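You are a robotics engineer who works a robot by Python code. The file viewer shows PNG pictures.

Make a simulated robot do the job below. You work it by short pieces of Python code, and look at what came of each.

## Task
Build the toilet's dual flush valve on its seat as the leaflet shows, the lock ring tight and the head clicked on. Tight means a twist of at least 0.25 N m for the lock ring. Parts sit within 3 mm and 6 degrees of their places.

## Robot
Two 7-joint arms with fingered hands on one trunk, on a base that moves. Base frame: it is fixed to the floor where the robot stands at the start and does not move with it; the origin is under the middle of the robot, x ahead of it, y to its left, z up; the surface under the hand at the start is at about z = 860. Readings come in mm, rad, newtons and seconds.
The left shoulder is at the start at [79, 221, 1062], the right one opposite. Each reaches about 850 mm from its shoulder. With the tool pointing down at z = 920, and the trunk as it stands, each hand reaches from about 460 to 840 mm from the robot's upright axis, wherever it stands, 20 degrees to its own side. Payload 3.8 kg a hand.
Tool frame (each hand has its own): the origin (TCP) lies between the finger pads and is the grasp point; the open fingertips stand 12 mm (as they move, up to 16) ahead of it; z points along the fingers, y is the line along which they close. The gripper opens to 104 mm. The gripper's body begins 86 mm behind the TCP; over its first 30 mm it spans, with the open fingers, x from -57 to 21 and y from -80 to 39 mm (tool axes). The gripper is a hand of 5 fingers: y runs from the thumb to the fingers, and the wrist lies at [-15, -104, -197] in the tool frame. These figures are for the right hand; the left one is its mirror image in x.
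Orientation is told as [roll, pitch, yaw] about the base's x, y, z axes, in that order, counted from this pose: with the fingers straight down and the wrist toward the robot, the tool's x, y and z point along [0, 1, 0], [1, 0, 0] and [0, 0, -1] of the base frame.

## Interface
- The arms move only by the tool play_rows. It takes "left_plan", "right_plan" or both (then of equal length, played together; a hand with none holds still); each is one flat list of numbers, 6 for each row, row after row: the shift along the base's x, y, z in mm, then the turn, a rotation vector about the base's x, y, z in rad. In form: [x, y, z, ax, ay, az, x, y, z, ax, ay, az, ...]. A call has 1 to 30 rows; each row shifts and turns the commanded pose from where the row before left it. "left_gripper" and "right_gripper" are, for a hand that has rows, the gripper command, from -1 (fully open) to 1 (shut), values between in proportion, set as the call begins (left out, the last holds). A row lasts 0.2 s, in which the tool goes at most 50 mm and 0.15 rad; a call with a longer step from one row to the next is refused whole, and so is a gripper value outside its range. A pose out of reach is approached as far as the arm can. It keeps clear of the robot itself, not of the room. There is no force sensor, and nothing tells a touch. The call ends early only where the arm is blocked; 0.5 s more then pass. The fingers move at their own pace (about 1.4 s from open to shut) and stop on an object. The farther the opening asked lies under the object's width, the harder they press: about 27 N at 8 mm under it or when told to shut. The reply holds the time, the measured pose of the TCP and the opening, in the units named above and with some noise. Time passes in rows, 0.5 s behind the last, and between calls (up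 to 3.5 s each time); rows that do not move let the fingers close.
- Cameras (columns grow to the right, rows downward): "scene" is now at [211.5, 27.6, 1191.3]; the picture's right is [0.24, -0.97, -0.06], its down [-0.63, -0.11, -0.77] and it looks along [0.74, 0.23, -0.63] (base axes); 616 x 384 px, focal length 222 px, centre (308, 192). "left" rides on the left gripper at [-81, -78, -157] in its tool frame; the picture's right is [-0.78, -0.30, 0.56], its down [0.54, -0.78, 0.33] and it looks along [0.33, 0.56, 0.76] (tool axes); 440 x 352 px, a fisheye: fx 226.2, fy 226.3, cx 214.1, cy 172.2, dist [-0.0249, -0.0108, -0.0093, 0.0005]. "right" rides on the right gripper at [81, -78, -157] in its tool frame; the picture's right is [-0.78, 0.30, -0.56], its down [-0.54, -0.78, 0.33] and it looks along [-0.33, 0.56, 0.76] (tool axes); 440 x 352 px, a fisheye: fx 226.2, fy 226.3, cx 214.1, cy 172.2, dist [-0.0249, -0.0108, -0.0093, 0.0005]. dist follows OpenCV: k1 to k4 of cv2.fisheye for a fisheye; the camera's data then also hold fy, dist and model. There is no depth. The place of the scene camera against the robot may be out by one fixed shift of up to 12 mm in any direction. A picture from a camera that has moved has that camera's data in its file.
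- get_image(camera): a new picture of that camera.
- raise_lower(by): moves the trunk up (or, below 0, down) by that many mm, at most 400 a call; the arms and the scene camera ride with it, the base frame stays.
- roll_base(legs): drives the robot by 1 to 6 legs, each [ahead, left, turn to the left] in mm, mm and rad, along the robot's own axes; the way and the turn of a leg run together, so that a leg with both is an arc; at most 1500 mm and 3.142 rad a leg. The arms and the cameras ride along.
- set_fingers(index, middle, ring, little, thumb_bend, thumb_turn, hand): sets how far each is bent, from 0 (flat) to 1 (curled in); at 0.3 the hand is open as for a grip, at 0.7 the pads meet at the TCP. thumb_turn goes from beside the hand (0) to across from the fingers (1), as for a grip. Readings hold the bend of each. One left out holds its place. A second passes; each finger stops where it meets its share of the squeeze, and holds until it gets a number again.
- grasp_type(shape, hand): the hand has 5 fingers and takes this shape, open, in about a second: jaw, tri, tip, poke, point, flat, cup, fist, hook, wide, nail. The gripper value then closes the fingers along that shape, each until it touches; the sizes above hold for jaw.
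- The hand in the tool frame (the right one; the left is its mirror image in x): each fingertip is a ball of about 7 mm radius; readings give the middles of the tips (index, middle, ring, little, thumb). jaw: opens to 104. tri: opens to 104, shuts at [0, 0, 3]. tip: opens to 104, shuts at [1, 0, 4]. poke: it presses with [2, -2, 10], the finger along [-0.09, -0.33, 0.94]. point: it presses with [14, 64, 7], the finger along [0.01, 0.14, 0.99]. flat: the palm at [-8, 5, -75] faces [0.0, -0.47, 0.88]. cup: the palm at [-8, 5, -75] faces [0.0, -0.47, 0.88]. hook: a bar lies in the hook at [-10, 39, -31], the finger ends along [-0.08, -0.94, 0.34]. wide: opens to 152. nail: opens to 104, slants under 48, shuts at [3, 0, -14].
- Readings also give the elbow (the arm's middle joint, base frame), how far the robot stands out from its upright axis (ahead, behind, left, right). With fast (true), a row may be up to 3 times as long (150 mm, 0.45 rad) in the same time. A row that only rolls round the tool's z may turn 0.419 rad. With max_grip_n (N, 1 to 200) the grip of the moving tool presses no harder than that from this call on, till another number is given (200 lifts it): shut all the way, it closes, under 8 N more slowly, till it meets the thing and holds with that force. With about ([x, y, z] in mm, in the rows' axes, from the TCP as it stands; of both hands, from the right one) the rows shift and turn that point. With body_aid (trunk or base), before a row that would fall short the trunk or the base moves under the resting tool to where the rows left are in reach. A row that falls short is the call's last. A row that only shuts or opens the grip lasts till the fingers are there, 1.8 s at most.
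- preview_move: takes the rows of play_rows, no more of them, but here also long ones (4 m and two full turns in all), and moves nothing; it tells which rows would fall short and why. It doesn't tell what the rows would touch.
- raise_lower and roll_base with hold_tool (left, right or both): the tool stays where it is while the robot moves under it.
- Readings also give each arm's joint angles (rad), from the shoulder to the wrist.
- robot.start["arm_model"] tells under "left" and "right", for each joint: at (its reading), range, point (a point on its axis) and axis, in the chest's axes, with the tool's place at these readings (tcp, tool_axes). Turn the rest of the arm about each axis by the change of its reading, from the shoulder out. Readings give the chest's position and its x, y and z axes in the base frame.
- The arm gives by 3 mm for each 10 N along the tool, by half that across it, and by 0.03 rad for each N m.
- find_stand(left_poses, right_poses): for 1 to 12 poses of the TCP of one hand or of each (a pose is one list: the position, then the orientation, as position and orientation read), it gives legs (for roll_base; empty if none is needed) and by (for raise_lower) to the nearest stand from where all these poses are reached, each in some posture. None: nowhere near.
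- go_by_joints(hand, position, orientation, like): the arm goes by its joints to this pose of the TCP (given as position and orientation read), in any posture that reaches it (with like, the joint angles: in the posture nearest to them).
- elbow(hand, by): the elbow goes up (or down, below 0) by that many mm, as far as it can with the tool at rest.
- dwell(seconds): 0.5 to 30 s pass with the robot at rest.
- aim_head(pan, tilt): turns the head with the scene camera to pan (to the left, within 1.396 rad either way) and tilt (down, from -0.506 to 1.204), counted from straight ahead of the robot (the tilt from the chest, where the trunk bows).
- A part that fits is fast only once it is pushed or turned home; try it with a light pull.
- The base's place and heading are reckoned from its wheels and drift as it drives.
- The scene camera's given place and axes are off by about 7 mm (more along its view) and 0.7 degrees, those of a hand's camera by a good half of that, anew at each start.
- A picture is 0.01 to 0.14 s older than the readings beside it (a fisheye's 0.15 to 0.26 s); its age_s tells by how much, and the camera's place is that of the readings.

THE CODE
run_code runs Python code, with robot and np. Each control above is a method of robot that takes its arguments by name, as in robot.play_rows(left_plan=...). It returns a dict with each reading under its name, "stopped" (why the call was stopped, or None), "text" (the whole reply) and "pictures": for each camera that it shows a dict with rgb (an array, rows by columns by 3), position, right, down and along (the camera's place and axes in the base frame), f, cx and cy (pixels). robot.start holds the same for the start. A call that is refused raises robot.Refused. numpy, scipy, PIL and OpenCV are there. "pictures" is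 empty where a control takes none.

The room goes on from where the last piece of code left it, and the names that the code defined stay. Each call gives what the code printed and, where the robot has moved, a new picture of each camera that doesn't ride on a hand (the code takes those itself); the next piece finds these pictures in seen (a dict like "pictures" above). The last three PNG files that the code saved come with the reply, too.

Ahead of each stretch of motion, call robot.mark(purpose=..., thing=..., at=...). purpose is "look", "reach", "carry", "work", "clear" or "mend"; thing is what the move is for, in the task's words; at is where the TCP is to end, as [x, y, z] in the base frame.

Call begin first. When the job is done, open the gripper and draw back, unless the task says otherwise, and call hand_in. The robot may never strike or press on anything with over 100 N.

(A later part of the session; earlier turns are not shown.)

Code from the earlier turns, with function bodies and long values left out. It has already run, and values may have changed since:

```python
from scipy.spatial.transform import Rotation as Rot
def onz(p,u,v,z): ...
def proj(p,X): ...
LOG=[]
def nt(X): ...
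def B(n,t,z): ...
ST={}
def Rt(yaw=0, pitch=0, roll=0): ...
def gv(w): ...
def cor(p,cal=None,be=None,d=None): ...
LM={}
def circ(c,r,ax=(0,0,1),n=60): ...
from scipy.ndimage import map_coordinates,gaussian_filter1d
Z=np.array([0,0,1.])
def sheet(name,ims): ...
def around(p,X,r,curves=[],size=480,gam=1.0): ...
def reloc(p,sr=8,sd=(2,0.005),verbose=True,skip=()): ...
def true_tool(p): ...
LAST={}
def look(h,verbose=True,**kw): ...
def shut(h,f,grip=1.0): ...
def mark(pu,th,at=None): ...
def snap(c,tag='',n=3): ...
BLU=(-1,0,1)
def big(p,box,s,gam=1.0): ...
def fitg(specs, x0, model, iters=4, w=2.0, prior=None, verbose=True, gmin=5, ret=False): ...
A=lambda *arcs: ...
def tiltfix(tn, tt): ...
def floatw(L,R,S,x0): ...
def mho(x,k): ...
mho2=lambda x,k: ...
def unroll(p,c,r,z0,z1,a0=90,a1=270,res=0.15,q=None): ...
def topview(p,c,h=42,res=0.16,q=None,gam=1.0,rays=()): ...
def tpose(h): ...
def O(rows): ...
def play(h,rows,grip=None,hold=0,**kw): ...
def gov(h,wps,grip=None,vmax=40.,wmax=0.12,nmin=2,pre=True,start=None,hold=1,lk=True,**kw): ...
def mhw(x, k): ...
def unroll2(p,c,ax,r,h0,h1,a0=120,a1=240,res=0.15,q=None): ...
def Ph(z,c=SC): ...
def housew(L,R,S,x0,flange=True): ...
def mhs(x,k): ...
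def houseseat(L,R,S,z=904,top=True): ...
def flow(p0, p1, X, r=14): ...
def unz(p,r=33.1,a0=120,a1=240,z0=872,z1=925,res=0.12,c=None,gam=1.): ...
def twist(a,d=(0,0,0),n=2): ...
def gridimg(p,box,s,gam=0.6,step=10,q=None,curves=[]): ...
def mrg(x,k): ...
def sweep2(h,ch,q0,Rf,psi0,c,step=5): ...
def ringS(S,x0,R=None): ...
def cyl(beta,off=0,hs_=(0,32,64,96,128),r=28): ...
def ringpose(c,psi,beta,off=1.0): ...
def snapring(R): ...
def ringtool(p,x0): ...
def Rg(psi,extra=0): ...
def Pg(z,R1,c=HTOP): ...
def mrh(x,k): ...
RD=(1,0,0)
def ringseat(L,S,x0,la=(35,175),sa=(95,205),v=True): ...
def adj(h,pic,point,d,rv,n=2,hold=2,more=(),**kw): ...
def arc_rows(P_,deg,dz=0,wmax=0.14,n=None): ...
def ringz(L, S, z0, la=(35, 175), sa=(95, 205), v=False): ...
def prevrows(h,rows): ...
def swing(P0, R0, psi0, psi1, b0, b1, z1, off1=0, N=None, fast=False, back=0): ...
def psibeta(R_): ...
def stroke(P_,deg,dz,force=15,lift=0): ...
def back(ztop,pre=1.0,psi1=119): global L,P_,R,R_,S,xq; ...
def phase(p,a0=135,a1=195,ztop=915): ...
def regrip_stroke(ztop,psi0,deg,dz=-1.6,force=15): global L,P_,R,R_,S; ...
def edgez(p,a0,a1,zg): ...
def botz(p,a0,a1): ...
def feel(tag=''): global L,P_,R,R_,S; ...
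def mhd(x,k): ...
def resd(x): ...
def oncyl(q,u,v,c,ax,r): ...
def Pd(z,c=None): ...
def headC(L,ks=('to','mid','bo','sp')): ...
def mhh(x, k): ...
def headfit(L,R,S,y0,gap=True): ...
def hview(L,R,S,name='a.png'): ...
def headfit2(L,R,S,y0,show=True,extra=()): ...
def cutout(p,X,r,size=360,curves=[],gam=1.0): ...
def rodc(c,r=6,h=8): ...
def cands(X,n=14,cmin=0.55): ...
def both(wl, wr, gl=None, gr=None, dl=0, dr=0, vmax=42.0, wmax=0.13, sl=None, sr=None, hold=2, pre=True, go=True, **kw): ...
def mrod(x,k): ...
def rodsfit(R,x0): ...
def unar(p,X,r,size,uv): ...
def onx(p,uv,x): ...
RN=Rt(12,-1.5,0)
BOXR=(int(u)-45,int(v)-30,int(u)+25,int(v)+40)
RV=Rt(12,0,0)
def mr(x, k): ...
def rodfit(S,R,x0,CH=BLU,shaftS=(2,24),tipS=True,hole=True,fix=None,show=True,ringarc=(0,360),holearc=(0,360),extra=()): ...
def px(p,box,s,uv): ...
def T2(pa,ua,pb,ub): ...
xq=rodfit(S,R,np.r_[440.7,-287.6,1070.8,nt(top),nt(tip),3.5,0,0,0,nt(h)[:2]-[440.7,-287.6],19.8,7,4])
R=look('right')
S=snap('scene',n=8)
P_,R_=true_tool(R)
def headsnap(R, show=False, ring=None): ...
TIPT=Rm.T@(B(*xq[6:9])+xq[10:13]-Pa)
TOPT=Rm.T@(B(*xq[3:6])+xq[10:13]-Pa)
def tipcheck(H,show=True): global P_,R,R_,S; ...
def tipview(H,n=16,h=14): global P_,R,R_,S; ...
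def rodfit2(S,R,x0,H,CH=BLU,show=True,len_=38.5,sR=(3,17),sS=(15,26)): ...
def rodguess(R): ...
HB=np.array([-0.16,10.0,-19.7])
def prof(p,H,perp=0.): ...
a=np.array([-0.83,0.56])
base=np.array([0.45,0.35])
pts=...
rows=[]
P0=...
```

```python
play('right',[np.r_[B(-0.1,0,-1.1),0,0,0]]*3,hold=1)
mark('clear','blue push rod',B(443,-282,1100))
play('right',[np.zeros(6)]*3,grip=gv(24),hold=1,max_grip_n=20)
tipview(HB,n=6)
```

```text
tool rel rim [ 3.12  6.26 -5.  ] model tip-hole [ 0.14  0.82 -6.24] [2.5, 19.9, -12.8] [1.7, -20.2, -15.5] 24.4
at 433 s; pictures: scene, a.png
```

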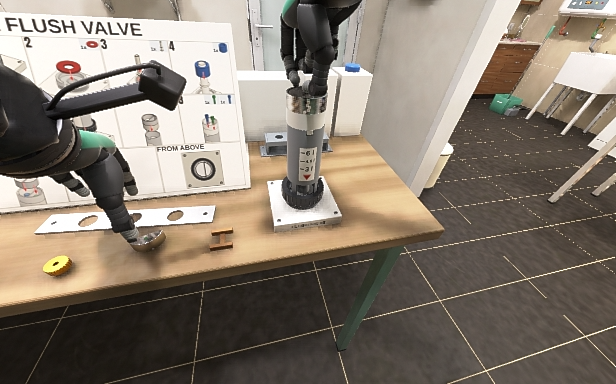

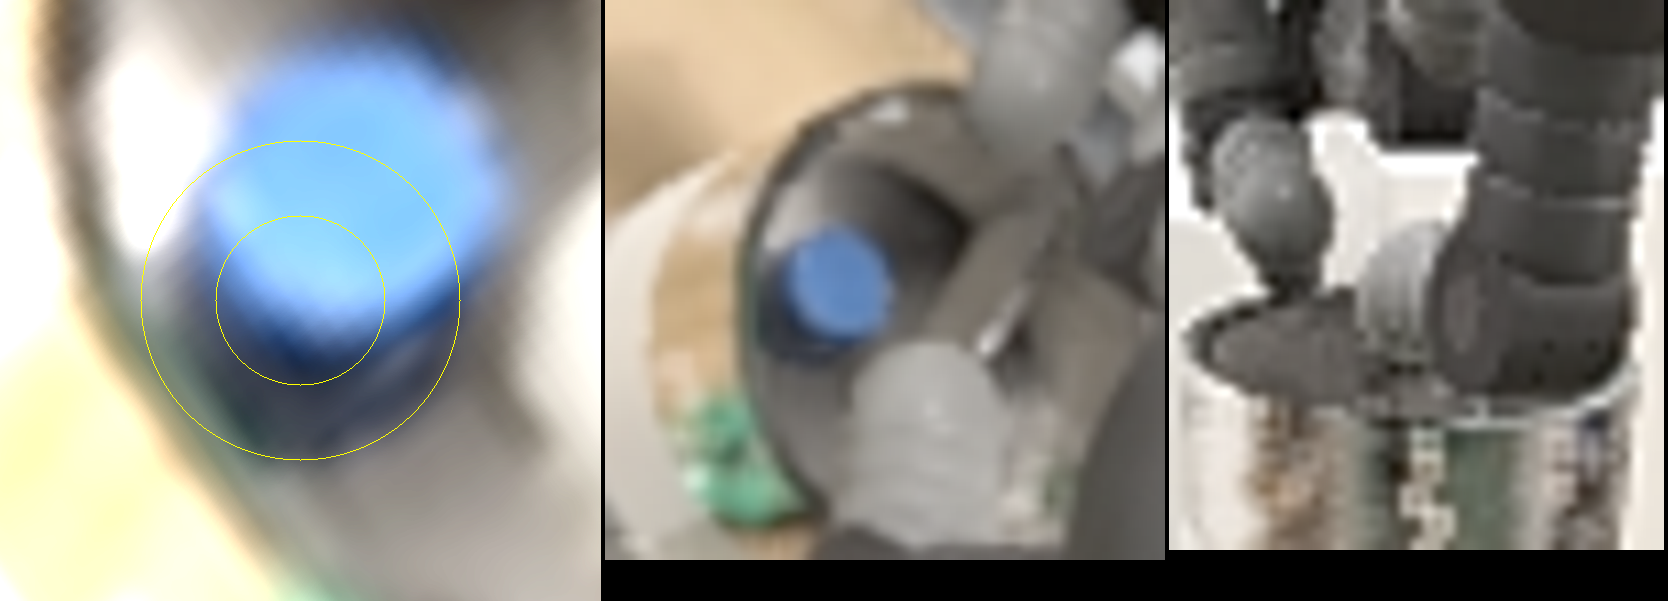

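```python
GREEN=B(651.3,-335.2,908.3);PIN=np.array([1.7,-0.5,-15.])
tgt=GREEN+B(0,0,3.0)-RN@PIN
mark('reach','green push rod',tgt)
gov('right',[(P_+B(4,-1,28),RV),(B(540,-315,1085),RV),(B(632,-335,965),RN),(tgt+B(-1.5,0,18),RN),(tgt,RN)],vmax=36,hold=4,lk=False,start=true_tool(R))
R=snap('right',n=8);R['d']=None;LAST['right']=R
P_,R_=true_tool(R);print(nt(P_),nt(P_-tgt),ST['right_fingertips'])
def greenfit(R,x0):
    sp=[(R,'gt',dict(arc=(70,190),sign=-1,ch=(0,1,0),w=3)),(R,'gt',dict(arc=(-100,30),sign=-1,ch=(-1,1,0),w=3)),(R,'gb',dict(arc=(70,190),sign=1,ch=(1,0,0),w=3)),(R,'h',dict(sign=1,w=3))]
    return fitg(sp,x0,mrod,prior=lambda x:[(x[4]-x[5]-9.1)*5,(x[6]-6.25)*5,(np.hypot(x[0]-x[7],x[1]-x[8])-60.4)*5,x[2],x[3],(x[5]-899.3)*0.5])
xr=greenfit(R,[651.3,-335.1,0,0,908.3,899,6.2,651.4,-274.5,10.2])
print('green in tool',R_.T@(B(*xr[[0,1,4]])-P_),'rack',xr[5]-P_[2])
T=np.array(ST['right_fingertips']);q=cor(R)
sheet('b.png',[around(R,P_+R_@PIN,45,[circ(P_+R_@t,7,P_+R_@t-q['position']) for t in T[[0,4]]]+rodc(B(*xr[[0,1,4]]),6.2,9.3),size=800,gam=0.7)])
```

```text
right open 24.3 q [2.1, 0.572, -1.92, 1.192, -1.593, 0.859, -2.651] t 436.3
[ 650.43 -334.13  893.93] [-2.09  2.55 -2.39] [[2.2, 20.0, -13.5], [-7.3, -4.1, -47.9], [-24.1, -7.1, -56.0], [-35.9, -8.2, -62.1], [1.7, -20.2, -15.5]]
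 fit [ 650.76 -334.14    0.     -0.    908.82  899.85    6.38  650.83 -273.72   10.25] r:gt(24,-0.01,0.12) r:gt(26,+0.00,0.12) r:gb(24,+0.00,0.06) r:h(72,+0.00,0.12)
green in tool [ -0.2    0.74 -14.87] rack 5.927917642460102
at 436 s; pictures: scene, b.png
```

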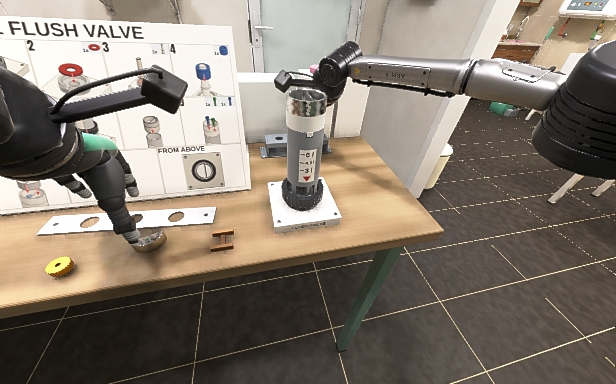

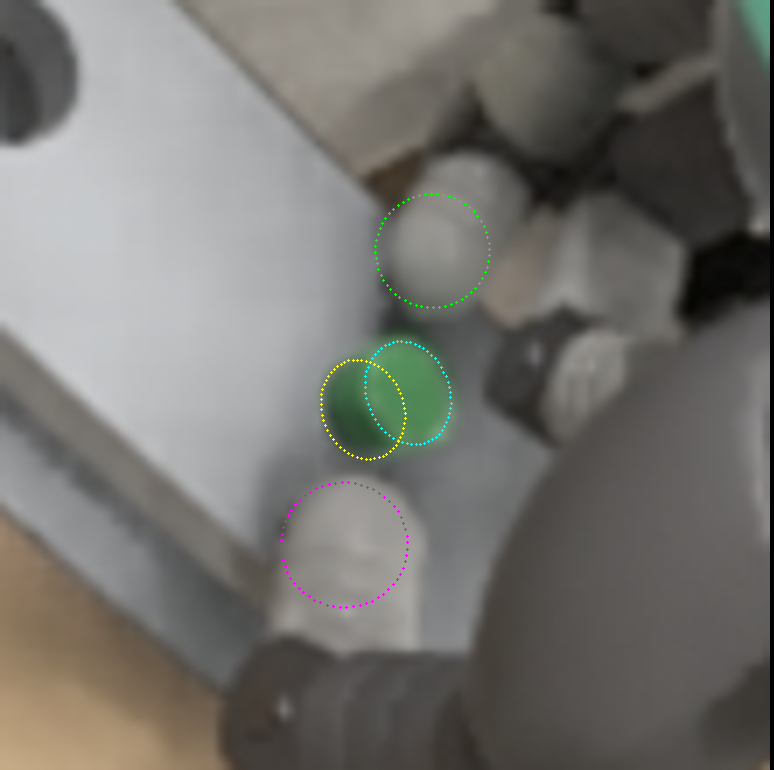

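```python
play('right',[np.r_[B(1.1,-1.9,0),0,0,0],np.r_[B(0,0,-2),0,0,0]],hold=2)
R=snap('right',n=8);R['d']=None;P_,R_=true_tool(R);xr=greenfit(R,xr);g=R_.T@(B(*xr[[0,1,4]])-P_);print('green in tool',g,'rack',xr[5]-P_[2])
if abs(g[0]-2)<1.6 and g[2]<-14.5:
    shut('right',5)
    R0_=snap('right',n=6);R0_['d']=None;print(nt(true_tool(R0_)[0]))
    mark('carry','green push rod',B(441,-305,1066))
    play('right',[np.r_[B(0,0,z),0,0,0] for z in (6,8,4)],hold=2)
    R=snap('right',n=8);R['d']=None;LAST['right']=R
    P_,R_=true_tool(R);print(nt(P_),ST['right_orientation'],ST['right_fingertips'],ST['right_bend'],ST['right_opening'])
    sheet('b.png',[big(R0_,BOXR,10,0.7),big(R,BOXR,10,0.7)])
```

```text
fit [ 652.13 -335.29   -0.      0.    909.12  900.17    6.33  652.26 -274.86   10.25] r:gt(24,-0.12,0.13) r:gt(26,-0.00,0.12) r:gb(24,+0.07,0.13) r:h(72,+0.00,0.12)
green in tool [  0.29   0.95 -15.09] rack 6.152708757019582
at 437 s; pictures: scene
```

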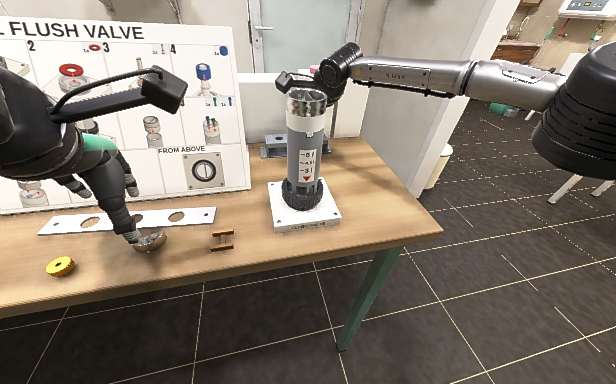

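```python
shut('right',5)
R0_=snap('right',n=6);R0_['d']=None;print(nt(true_tool(R0_)[0]))
mark('carry','green push rod',B(441,-305,1066))
play('right',[np.r_[B(0,0,z),0,0,0] for z in (6,8,4)],hold=2)
R=snap('right',n=8);R['d']=None;LAST['right']=R
P_,R_=true_tool(R);print(nt(P_),ST['right_orientation'],ST['right_fingertips'],ST['right_bend'],ST['right_opening'])
sheet('b.png',[big(R0_,BOXR,10,0.7),big(R,BOXR,10,0.7)])
```

```text
open 10.0 [[3.2, 10.9, -14.2], [-7.3, -4.1, -47.9], [-24.1, -7.1, -56.0], [-37.3, -7.6, -63.1], [1.6, -14.8, -14.2]] [0.74, 0.94, 0.96, 0.97, 0.5, 1.0]
[ 652.64 -338.6   893.05]
[ 653.62 -338.18  911.77] [-0.008, -0.027, 0.504] [[2.7, 10.0, -12.9], [-7.3, -4.5, -54.9], [-26.5, -4.9, -62.0], [-37.4, -6.5, -67.4], [3.0, -14.7, -15.2]] [0.74, 0.98, 0.99, 1.0, 0.5, 1.0] 8.0
at 440 s; pictures: scene, b.png
```

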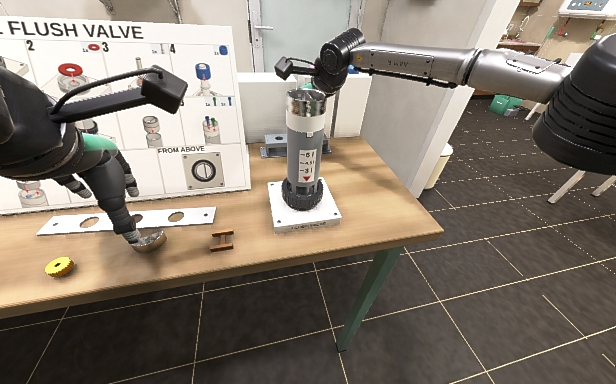

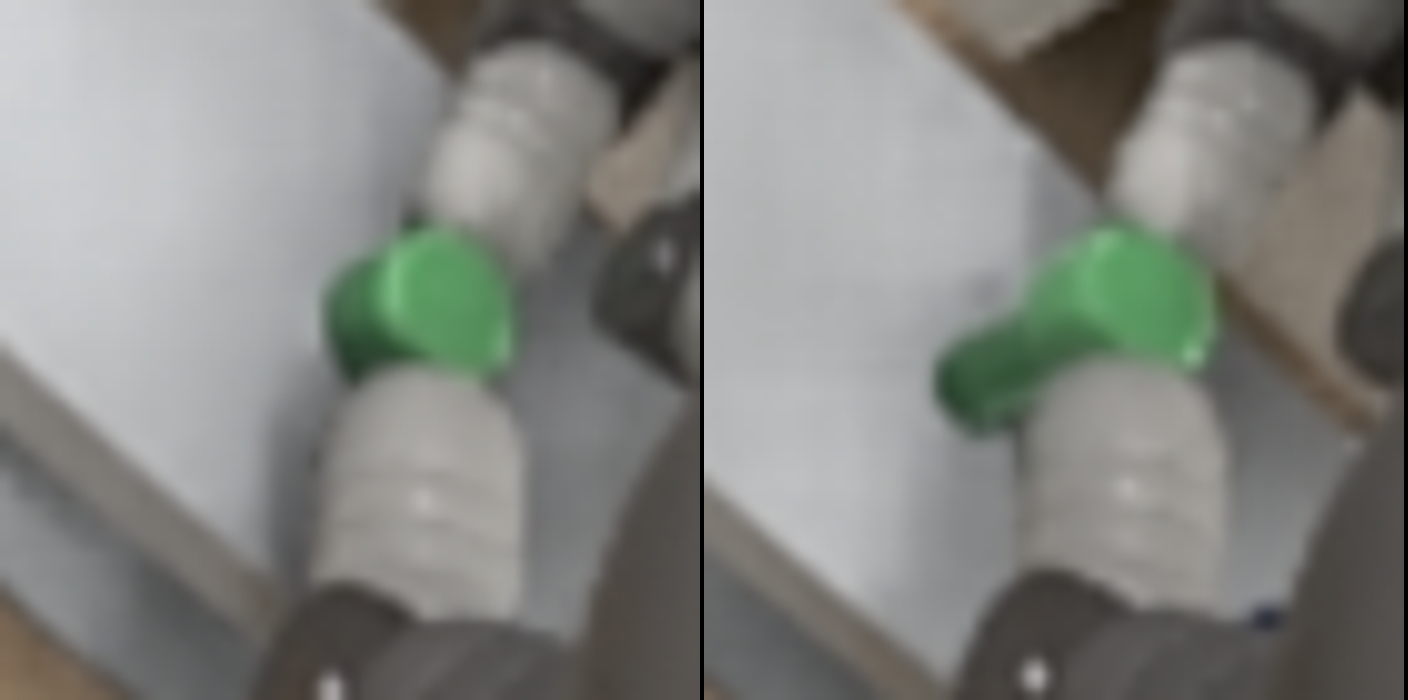

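```python
LM['green']['gone']=True
RV2=Rt(35,0,0)
hov=B(440.4,-301.8,1098)-RV2@np.array([5,-2.2,0])
play('right',[np.r_[B(0,0,8),0,0,0]]*2)
gov('right',[(B(645,-337,975),RN),(B(565,-325,1090),Rt(16)),(B(475,-308,1114),Rt(30)),(hov,RV2)],vmax=38,hold=4,lk=False,start=(P_+16*Z,R_))
R=look('right');S=snap('scene',n=8);reloc(S)
print(nt(tpose('right')[0]),ST['right_opening'])
P_,R_=true_tool(R)
X0=B(440.7,-293,1065)
sheet('a.png',[big(S,(270,45,345,125),9),around(R,X0,42,size=760,gam=0.7)])
```

```text
right open 7.6 q [2.505, 0.913, -1.667, 1.768, -1.271, 1.295, -2.817] t 443.5
reloc 393 right 18 / 18 med 0.1 d ntz [-0.65  0.33  0.77] mrad [0.16 0.73 0.64]
  true right [ 442.58 -305.95 1098.6 ] rpy [ 0.28 -0.09 34.7 ]
reloc 394 scene 16 / 16 med 0.05 d ntz [-0.49  0.82 -0.57] mrad [ 0.73 -1.01  0.28]
[ 443.35 -306.35 1097.92] 7.6
at 444 s; pictures: scene, a.png
```

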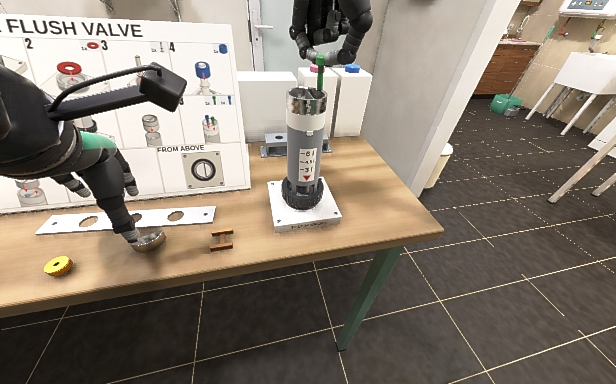

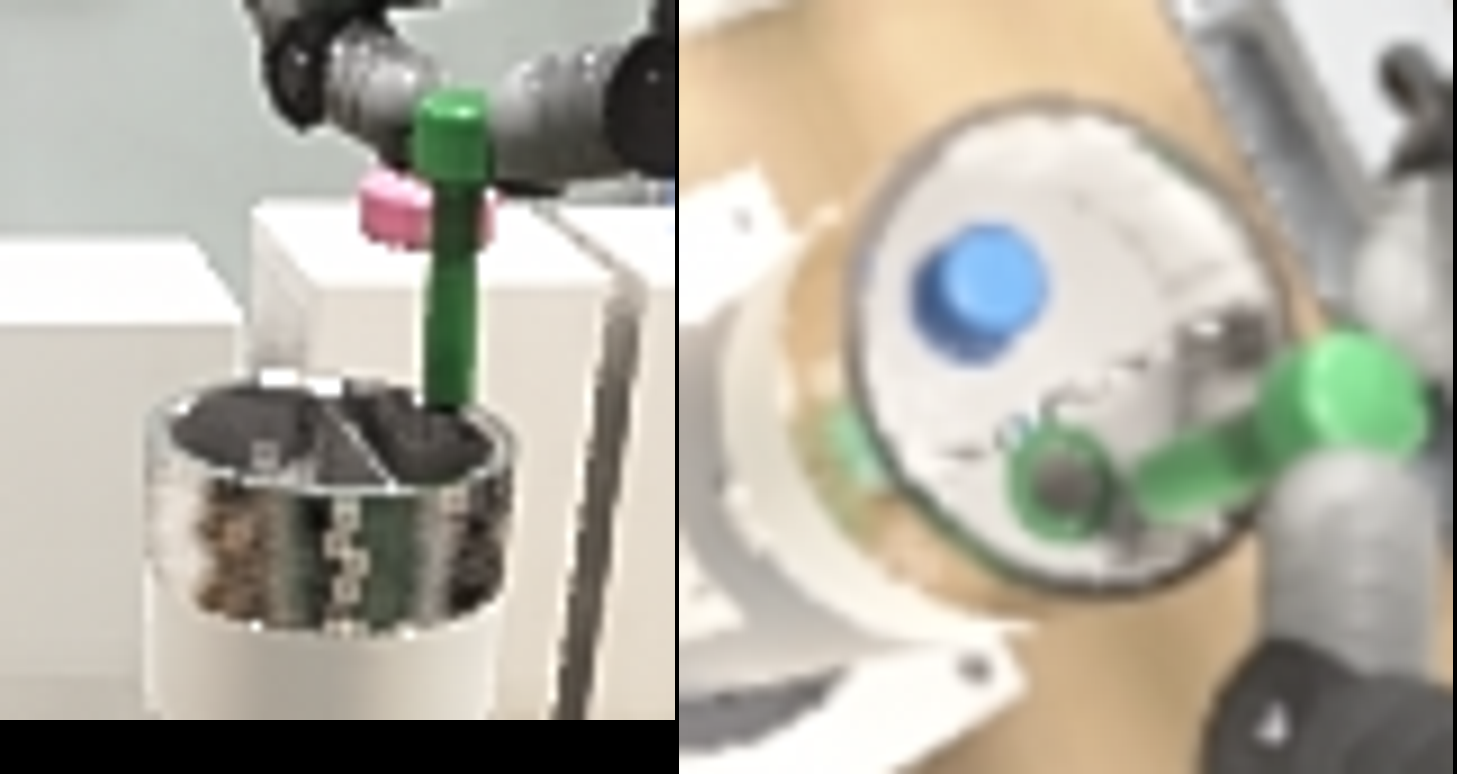

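```python
GRN=(-0.5,1,-0.5)
def rodfit3(S,R,x0,CH,fix,show=True):
    az=np.degrees(np.arctan2(*nt(cor(R)['position']-B(440.7,-287.6,0))[[1,0]]))%360
    sp=[(S,'mid',dict(arc=(110,220),sign=1)),(S,'bo',dict(arc=[(110,160),(195,225)],sign=-1)),(S,'mid',dict(side=(1,3,17),sign=1)),
        (R,'mid',dict(arc=(az-58,az+55),sign=1,ch=(0,0,1))),(R,'bo',dict(arc=[(az-50,az-5),(az+25,az+50)],sign=-1)),(R,'to',dict(arc=[(az-200,az+115)],sign=1,ch=(1,0,0),w=1.5)),
        (S,'tip',dict(side=(1,3,17),sign=1,ch=RD,step=1.5)),(S,'tip',dict(side=(-1,3,17),sign=1,ch=RD,step=1.5)),(S,'neck',dict(side=(-1,1,8),sign=-1,ch=CH,step=1.5)),(S,'neck',dict(side=(1,1,8),sign=-1,ch=CH,step=1.5)),(S,'top',dict(arc=(-70,50),sign=-1,ch=CH)),(S,'tip',dict(arc=(120,210),sign=-1,ch=CH)),
        (R,'tip',dict(side=(1,1,14),sign=-1,ch=CH,step=1.5)),(R,'tip',dict(side=(-1,1,18),sign=-1,ch=CH,step=1.5)),(R,'tip',dict(arc=(az-70,az+70),sign=-1,ch=CH)),(R,'top',dict(arc=[(az+110,az+250)],sign=-1,ch=CH)),(R,'neck',dict(side=(-1,1,8),sign=-1,ch=CH,step=1.5)),
        (R,'ring',dict(arc=[(az-70,az+150)],sign=-1,ch=CH)),(R,'hole',dict(sign=1,ch=CH))]
    sp=[(p,(k,p['cam'][0].upper()),o) for p,k,o in sp]
    x=fitg(sp,x0,mr,w=2.0,gmin=3,prior=lambda x:np.r_[(x[:3]-[441,-287.3,1071.1])*1.0,x[10:13]*0.7,fix(x)])
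    tip=x[6:9]-x[:3];ax=x[3:6]-x[6:9]
    print('tip rel rim',tip,'len',np.linalg.norm(ax),'lean',np.degrees(ax[:2]/ax[2]),'hole',x[13:16],'tip-hole',tip[:2]-x[13:15],'over floor',tip[2]+x[15])
    if show: sheet('a.png',[around(p,B(440.7,-295,1080),42,[circ(*mr(x,(k,p['cam'][0].upper()))) for k in ('to','mid','top','neck','tip','ring','hole')],size=800,gam=0.8) for p in (S,R)])
    return x
tip=T2(S,px(S,(270,45),9,(450,402)),R,unar(R,X0,42,760,(1170-679,485)));top=T2(S,px(S,(270,45),9,(450,97)),R,unar(R,X0,42,760,(1365-679,392)))
print(nt(tip),nt(top));h=onz(cor(R),*unar(R,X0,42,760,(1060-679,482)),1052);print(nt(h))
xg=rodfit3(S,R,np.r_[441,-287.3,1071.1,nt(top),nt(tip),3.7,0,0,0,nt(h)[:2]-[441,-287.3],19.7,7.4,4],GRN,lambda x:[(x[15]-19.7)*10])
print(headsnap(R,True),nt(B(*xg[:3])+xg[10:13]))
```

```text
[ 440.01 -305.19 1075.07] [ 439.77 -302.15 1114.6 ]
[ 440.54 -300.86 1052.  ]
 fit [ 440.91 -287.25 1071.28  438.8  -302.87 1114.47  438.94 -304.32 1076.15    3.83   -0.11   -0.46    0.89   -0.13  -13.42   19.7     7.41    3.86] s:('mid', 'S')(20,+0.01,0.19) s:('bo', 'S')(16,-0.00,0.13) s:('mid', 'S')|(6,-0.05,0.19) r:('mid', 'R')(22,+0.06,0.13) r:('bo', 'R')(14,-0.26,0.26) r:('to', 'R')(62,+0.00,0.13) s:('tip', 'S')|(10,+0.00,0.12) s:('tip', 'S')|(10,+0.00,0.06) s:('neck', 'S')|(5,-0.26,0.26) s:('neck', 'S')|(1,+1.39,1.39) s:('top', 'S')(24,+0.01,0.12) s:('tip', 'S')(18,-0.00,0.00) r:('tip', 'R')|(9,+0.10,0.11) r:('tip', 'R')|(12,-0.29,0.48) r:('tip', 'R')(28,+0.01,0.12) r:('top', 'R')(28,-0.00,0.12) r:('neck', 'R')|(5,-0.50,0.50) r:('ring', 'R')(40,+0.00,0.07) r:('hole', 'R')(72,+0.00,0.01)
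tip rel rim [ -1.96 -17.07   4.87] len 38.34796666382993 lean [-0.21  2.17] hole [ -0.13 -13.42  19.7 ] tip-hole [-1.83 -3.66] over floor 24.565477045321614
 fit [ 440.54 -287.65 1072.64] r:mid(22,+0.00,0.13) r:bo(10,-0.13,0.13) r:to(37,-0.00,0.12)
[ 440.54 -287.65 1072.64] [ 440.65 -287.65 1072.18]
at 444 s; pictures: a.png
```

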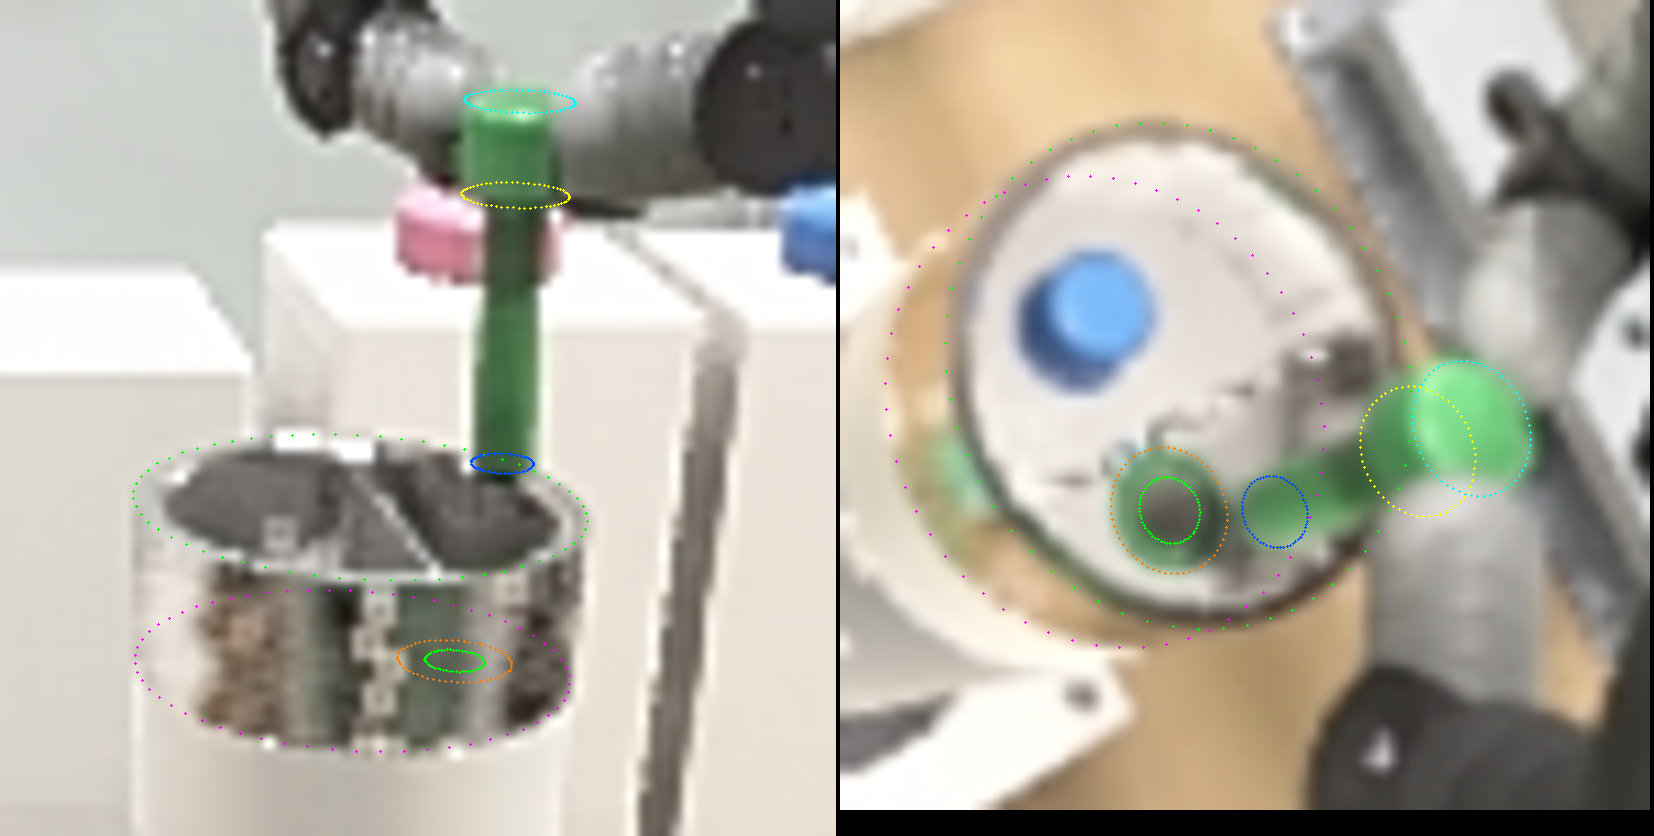

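```python
xg=rodfit3(S,R,xg,GRN,lambda x:[(x[15]-19.7)*10,(np.linalg.norm(x[3:6]-x[6:9])-38.8)*30],show=False)
TIPT=R_.T@(B(*xg[6:9])+xg[10:13]-P_);TOPT=R_.T@(B(*xg[3:6])+xg[10:13]-P_);print(TIPT,TOPT)
HG=nt(B(*xg[:3])+xg[10:13])+[xg[13],xg[14],-xg[15]]-headsnap(R);print(HG)
e=nt(P_+R_@TIPT)-headsnap(R)-HG;print(e)
d=B(-e[0],-e[1],2.3-e[2]);rv=tiltfix(0,1.8)
ab=R_@TIPT;d=d+ab-Rot.from_rotvec(rv).apply(ab)
dz=B(0,0,d[2]);dh=d-dz
play('right',[np.r_[dh*a+dz*b,rv*a] for a,b in ((0.4,0.15),(0.4,0.28),(0.2,0.28),(0,0.19),(0,0.1))],hold=5)
tipview(HG)
```

```text
fit [ 441.42 -287.39 1071.09  439.17 -302.98 1114.5   439.61 -304.51 1075.74    3.82   -0.62   -0.48    0.99   -0.12  -13.42   19.7     7.41    3.86] s:('mid', 'S')(21,-0.00,0.25) s:('bo', 'S')(16,-0.13,0.13) s:('mid', 'S')|(6,-0.07,0.19) r:('mid', 'R')(22,+0.06,0.13) r:('bo', 'R')(14,-0.25,0.25) r:('to', 'R')(62,+0.00,0.13) s:('tip', 'S')|(10,+0.00,0.12) s:('tip', 'S')|(10,+0.00,0.00) s:('neck', 'S')|(5,-0.25,0.25) s:('neck', 'S')|(1,+1.37,1.37) s:('top', 'S')(24,+0.13,0.13) s:('tip', 'S')(18,+0.13,0.13) r:('tip', 'R')|(9,+0.01,0.13) r:('tip', 'R')|(12,-0.31,0.50) r:('tip', 'R')(28,+0.01,0.11) r:('top', 'R')(28,-0.00,0.12) r:('neck', 'R')|(5,-0.51,0.51) r:('ring', 'R')(40,+0.00,0.06) r:('hole', 'R')(72,+0.00,0.00)
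tip rel rim [ -1.81 -17.13   4.65] len 38.79077587009296 lean [-0.64  2.26] hole [ -0.12 -13.42  19.7 ] tip-hole [-1.69 -3.7 ] over floor 24.34812504185839
[ 2.97 -2.42 21.88] [  4.66  -1.84 -16.87]
[  0.03 -13.43 -20.26]
[-1.69 -3.7  24.35]
tool rel rim [  5.04 -14.73   3.06] model tip-hole [1.26 0.55 1.5 ] [2.7, 9.7, -13.8] [1.5, -12.7, -15.3] 7.6
at 446 s; pictures: scene, a.png
```

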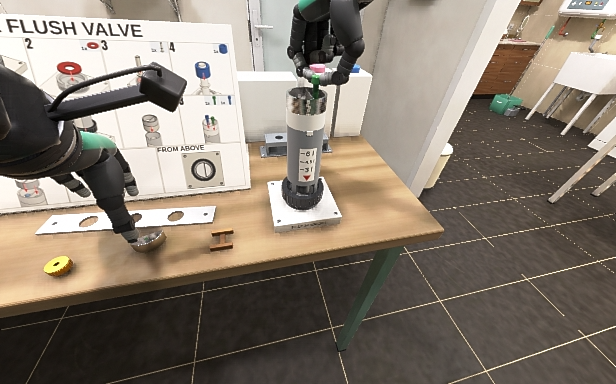

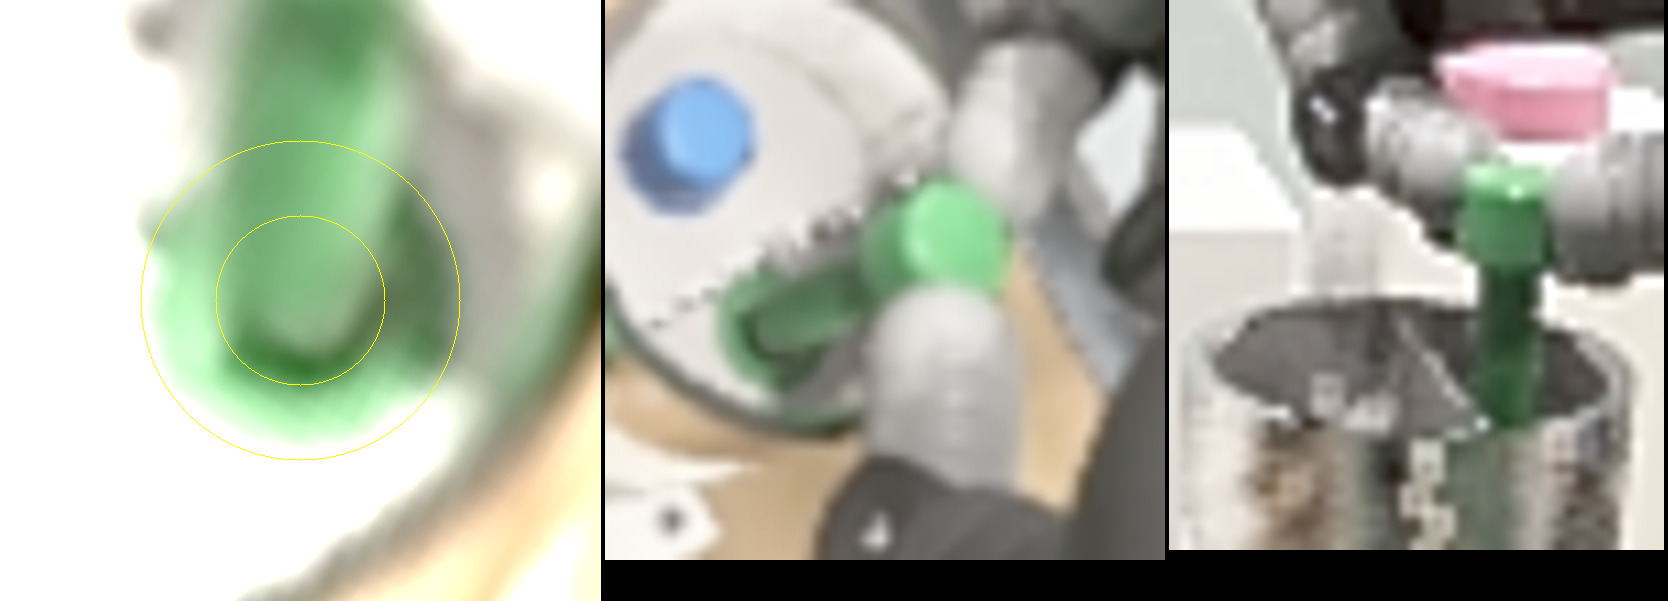

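```python
a=np.array([-0.98,0.2]);base=np.array([-0.8,-0.35])
pts=[(base*0.7,-0.1),(base,-0.5),(base,-1.0),(base,-1.5),(base+0.6*a,-1.8),(base,-2.0),(base-0.6*a,-2.2),(base,-2.6),(base,-3.4),(base,-4.2)]
P0=np.zeros(3);rows=[]
for xy,z in pts:
    P1=B(xy[0],xy[1],z);rows.append(np.r_[P1-P0,0,0,0]);P0=P1
Rprev=R
play('right',rows,hold=2)
tipview(HG)
sheet('b.png',[big(Rprev,BOXR,10,0.8),big(R,BOXR,10,0.8)])
```

```text
tool rel rim [  4.82 -15.38  -0.04] model tip-hole [ 1.03 -0.1  -1.6 ] [2.7, 9.7, -13.8] [1.5, -12.7, -15.3] 7.6
at 448 s; pictures: scene, a.png, b.png
```

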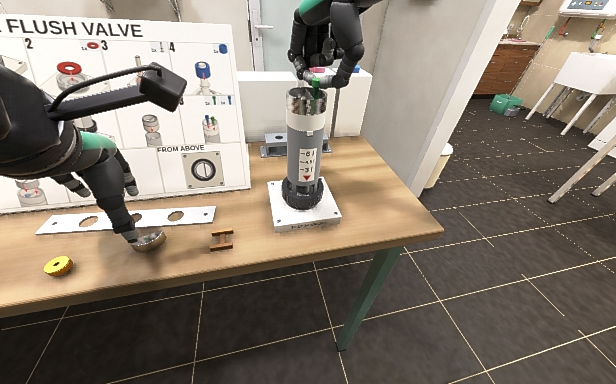

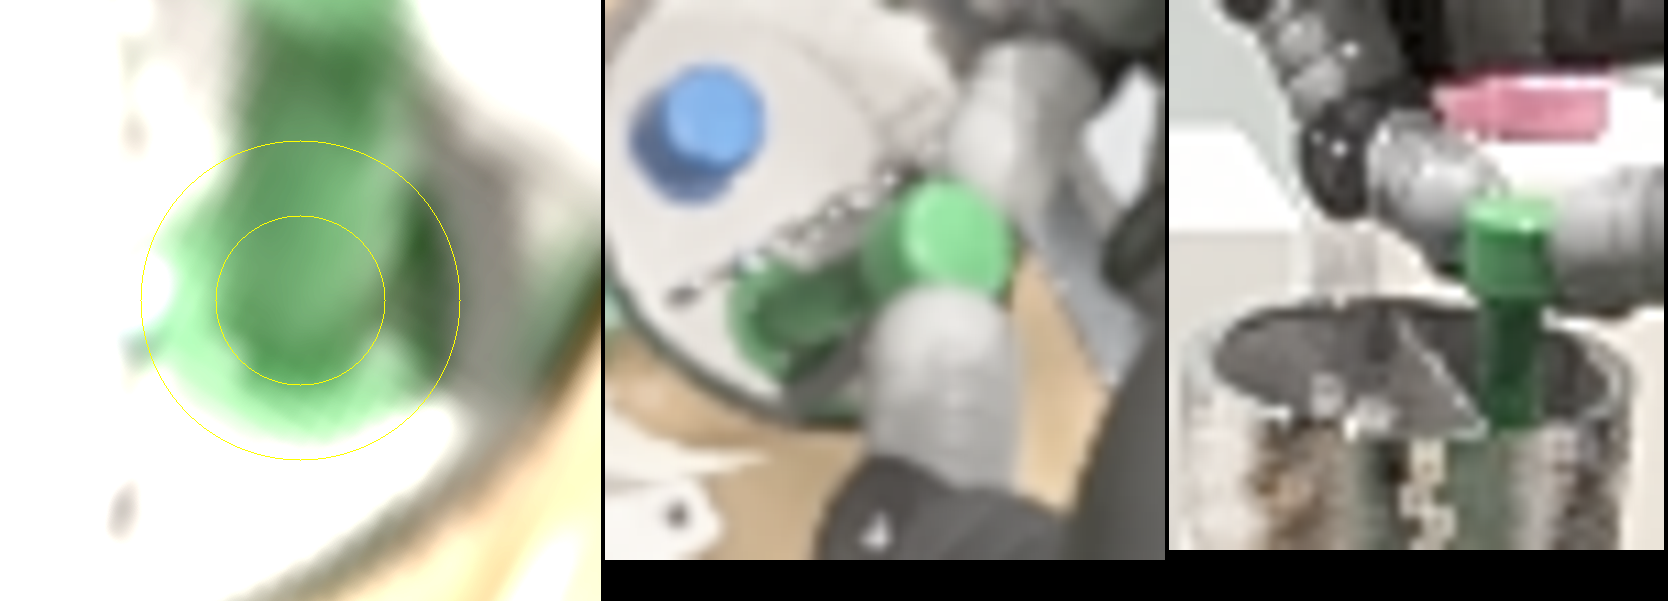

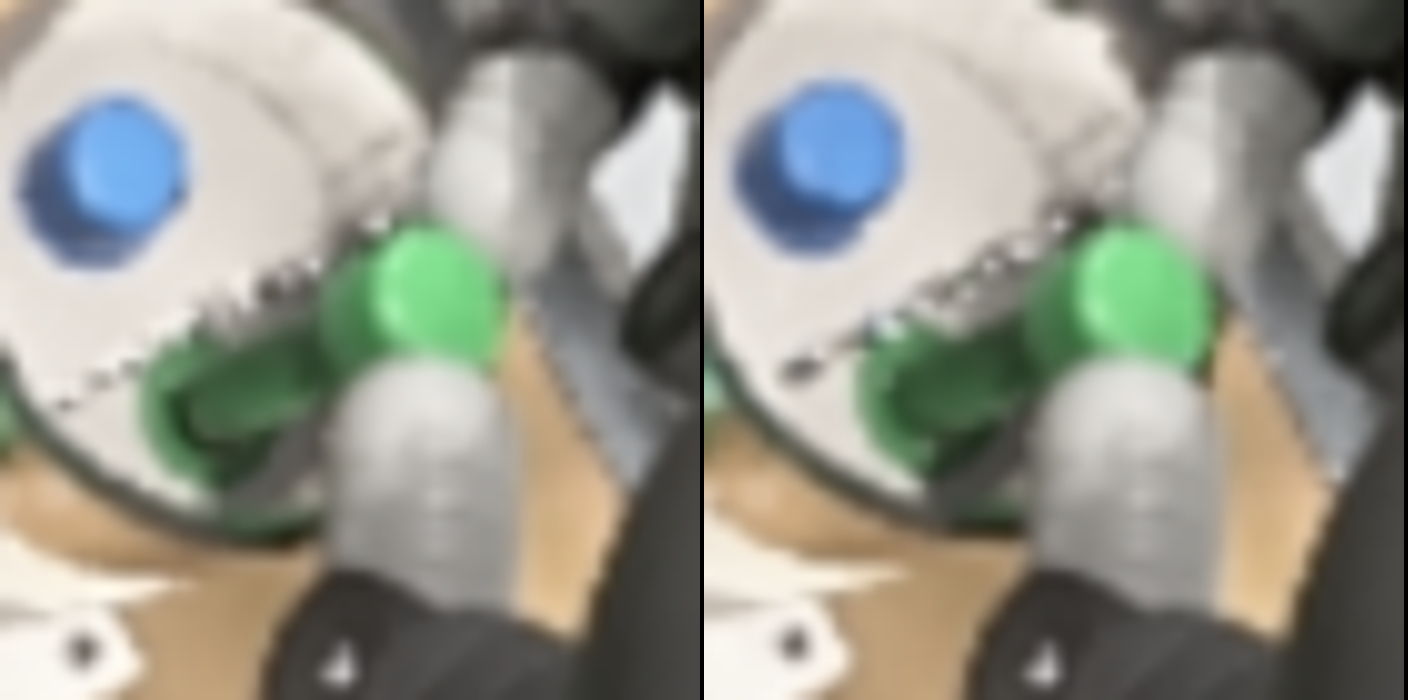

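```python
Rprev=R
play('right',[np.r_[B(-0.12,0,-1.2),0,0,0]]*4,hold=2)
tipview(HG,n=6)
```

```text
tool rel rim [  4.96 -14.84  -4.9 ] model tip-hole [ 1.15  0.42 -6.46] [2.7, 9.7, -13.8] [1.5, -12.7, -15.3] 7.6
at 449 s; pictures: scene, a.png
```

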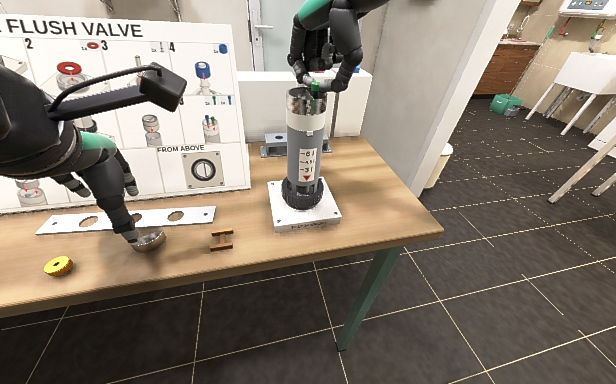

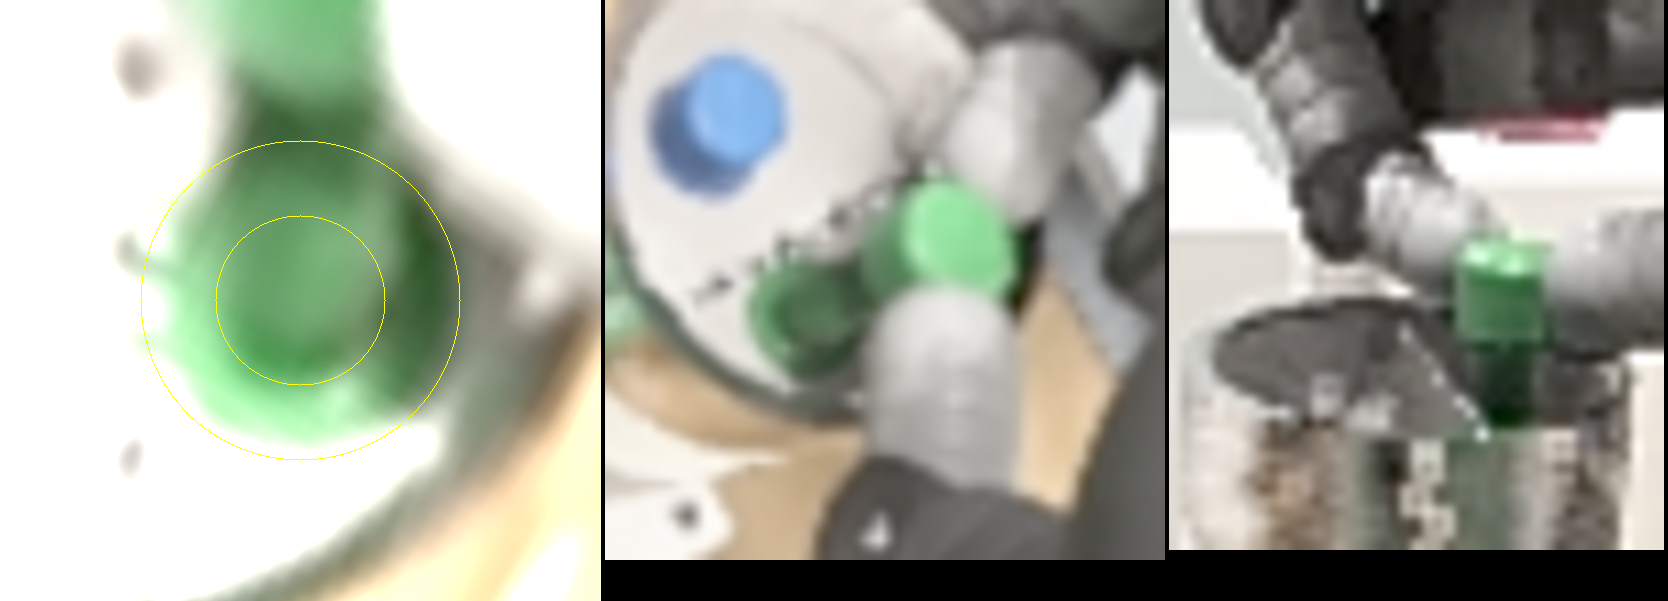

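```python
mark('clear','green push rod',B(446,-312,1105))
play('right',[np.zeros(6)]*3+[np.r_[B(0,0,8),0,0,0],np.r_[B(0,-3,16),0,0,0],np.r_[B(0,-5,14),0,0,0]],grip=gv(26),hold=3,max_grip_n=20)
R=snap('right',n=12);reloc(R);LAST['right']=R;S=snap('scene',n=8);reloc(S);P_,R_=true_tool(R)
c=headsnap(R,True)
sheet('a.png',[around(R,B(440.7,-287.5,1065),42,size=760,gam=1.2),topview(R,B(*c),32,0.085,gam=1.2,rays=(0,90,180,270))])
sheet('b.png',[big(S,(275,72,340,145),8)])
```

```text
reloc 401 right 17 / 18 med 0.06 d ntz [-0.32 -0.94 -1.2 ] mrad [ 0.77 -1.77 -0.89]
reloc 402 scene 16 / 16 med 0.05 d ntz [-0.56  1.77 -0.05] mrad [-0.65 -0.05 -1.55]
 fit [ 440.25 -287.66 1072.58] r:mid(22,+0.00,0.25) r:bo(10,-0.31,0.31) r:to(36,+0.00,0.12)
at 452 s; pictures: scene, a.png, b.png
```

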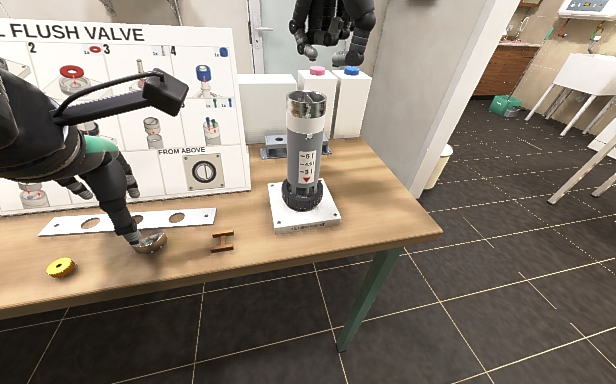

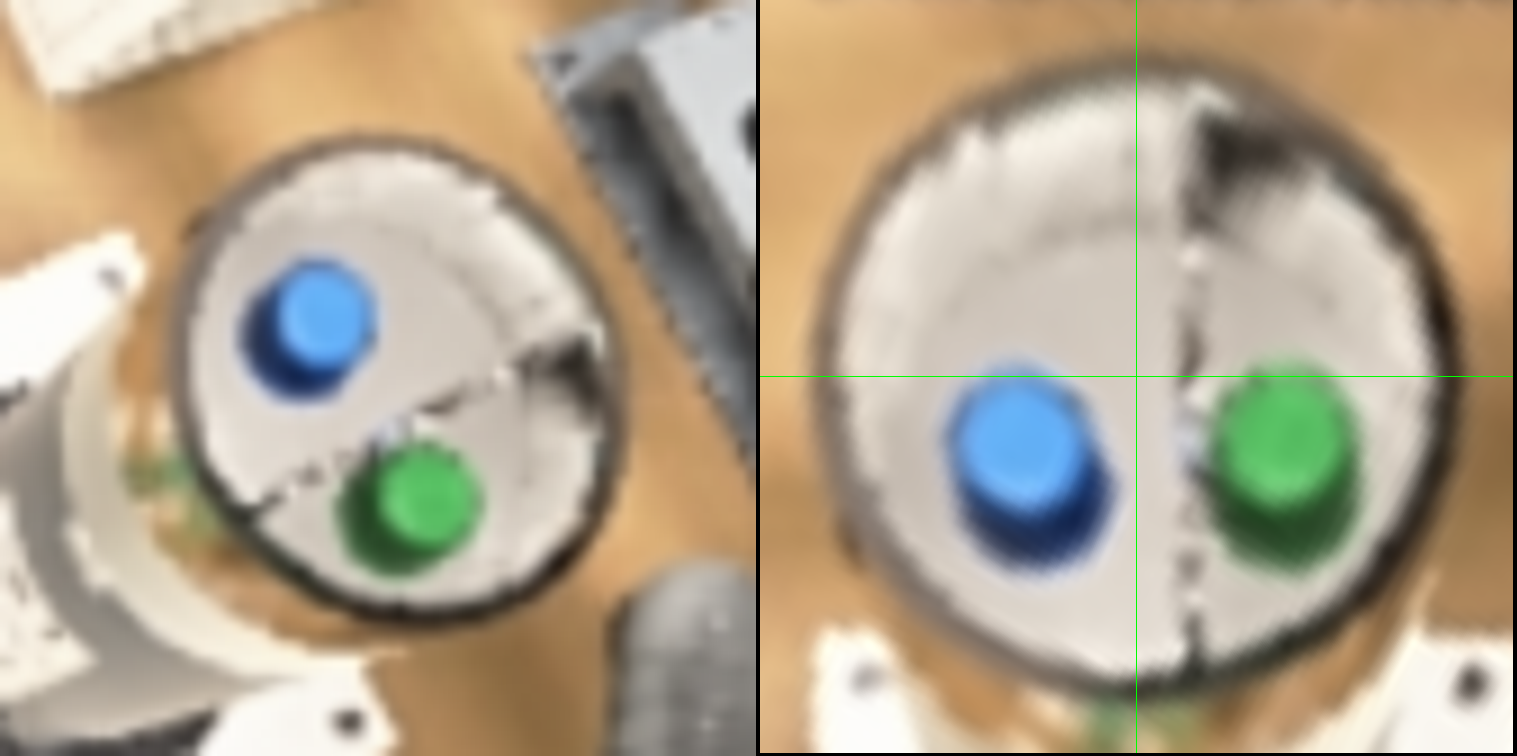

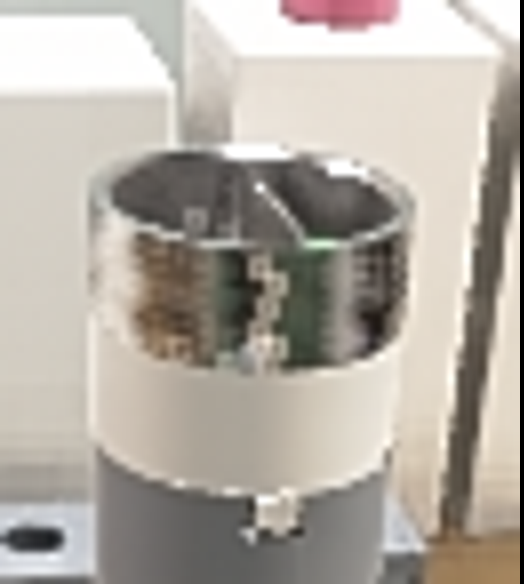

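```python
Xc=B(862,-98,877)
ids=[c for c in cands(Xc,200,0.5) if not 150<c[4]<230]
print(ids[:24])
sheet('a.png',[topview(LOG[i],Xc,110,0.5,rays=(0,90,180,270)) for i in (105,106,112,128)])
sheet('b.png',[around(LOG[i],Xc,50,size=400) for i in (105,106,112,128)])
L=snap('left',n=12);reloc(L);LAST['left']=L
sheet('c.png',[around(L,B(396,-35,870),36,size=700,gam=0.7),topview(L,B(396,-35,877),32,0.09,gam=0.7,rays=(0,90,180,270))])
```

```text
[(588, 128, 'l', 57, 74), (614, 43, 'r', 65, 140), (644, 108, 'l', 47, 74), (644, 111, 'l', 46, 74), (708, 164, 'r', 21, 146), (731, 161, 'r', 24, 146), (764, 130, 's', 37, 333), (769, 115, 's', 37, 53), (770, 112, 's', 37, 53), (770, 127, 's', 37, 53), (783, 41, 'r', 46, 111)]
reloc 403 left 10 / 10 med 0.08 d ntz [-0.06 -0.94 -2.15] mrad [ 2.19 -0.32  1.26]
at 452 s; pictures: a.png, b.png, c.png
```

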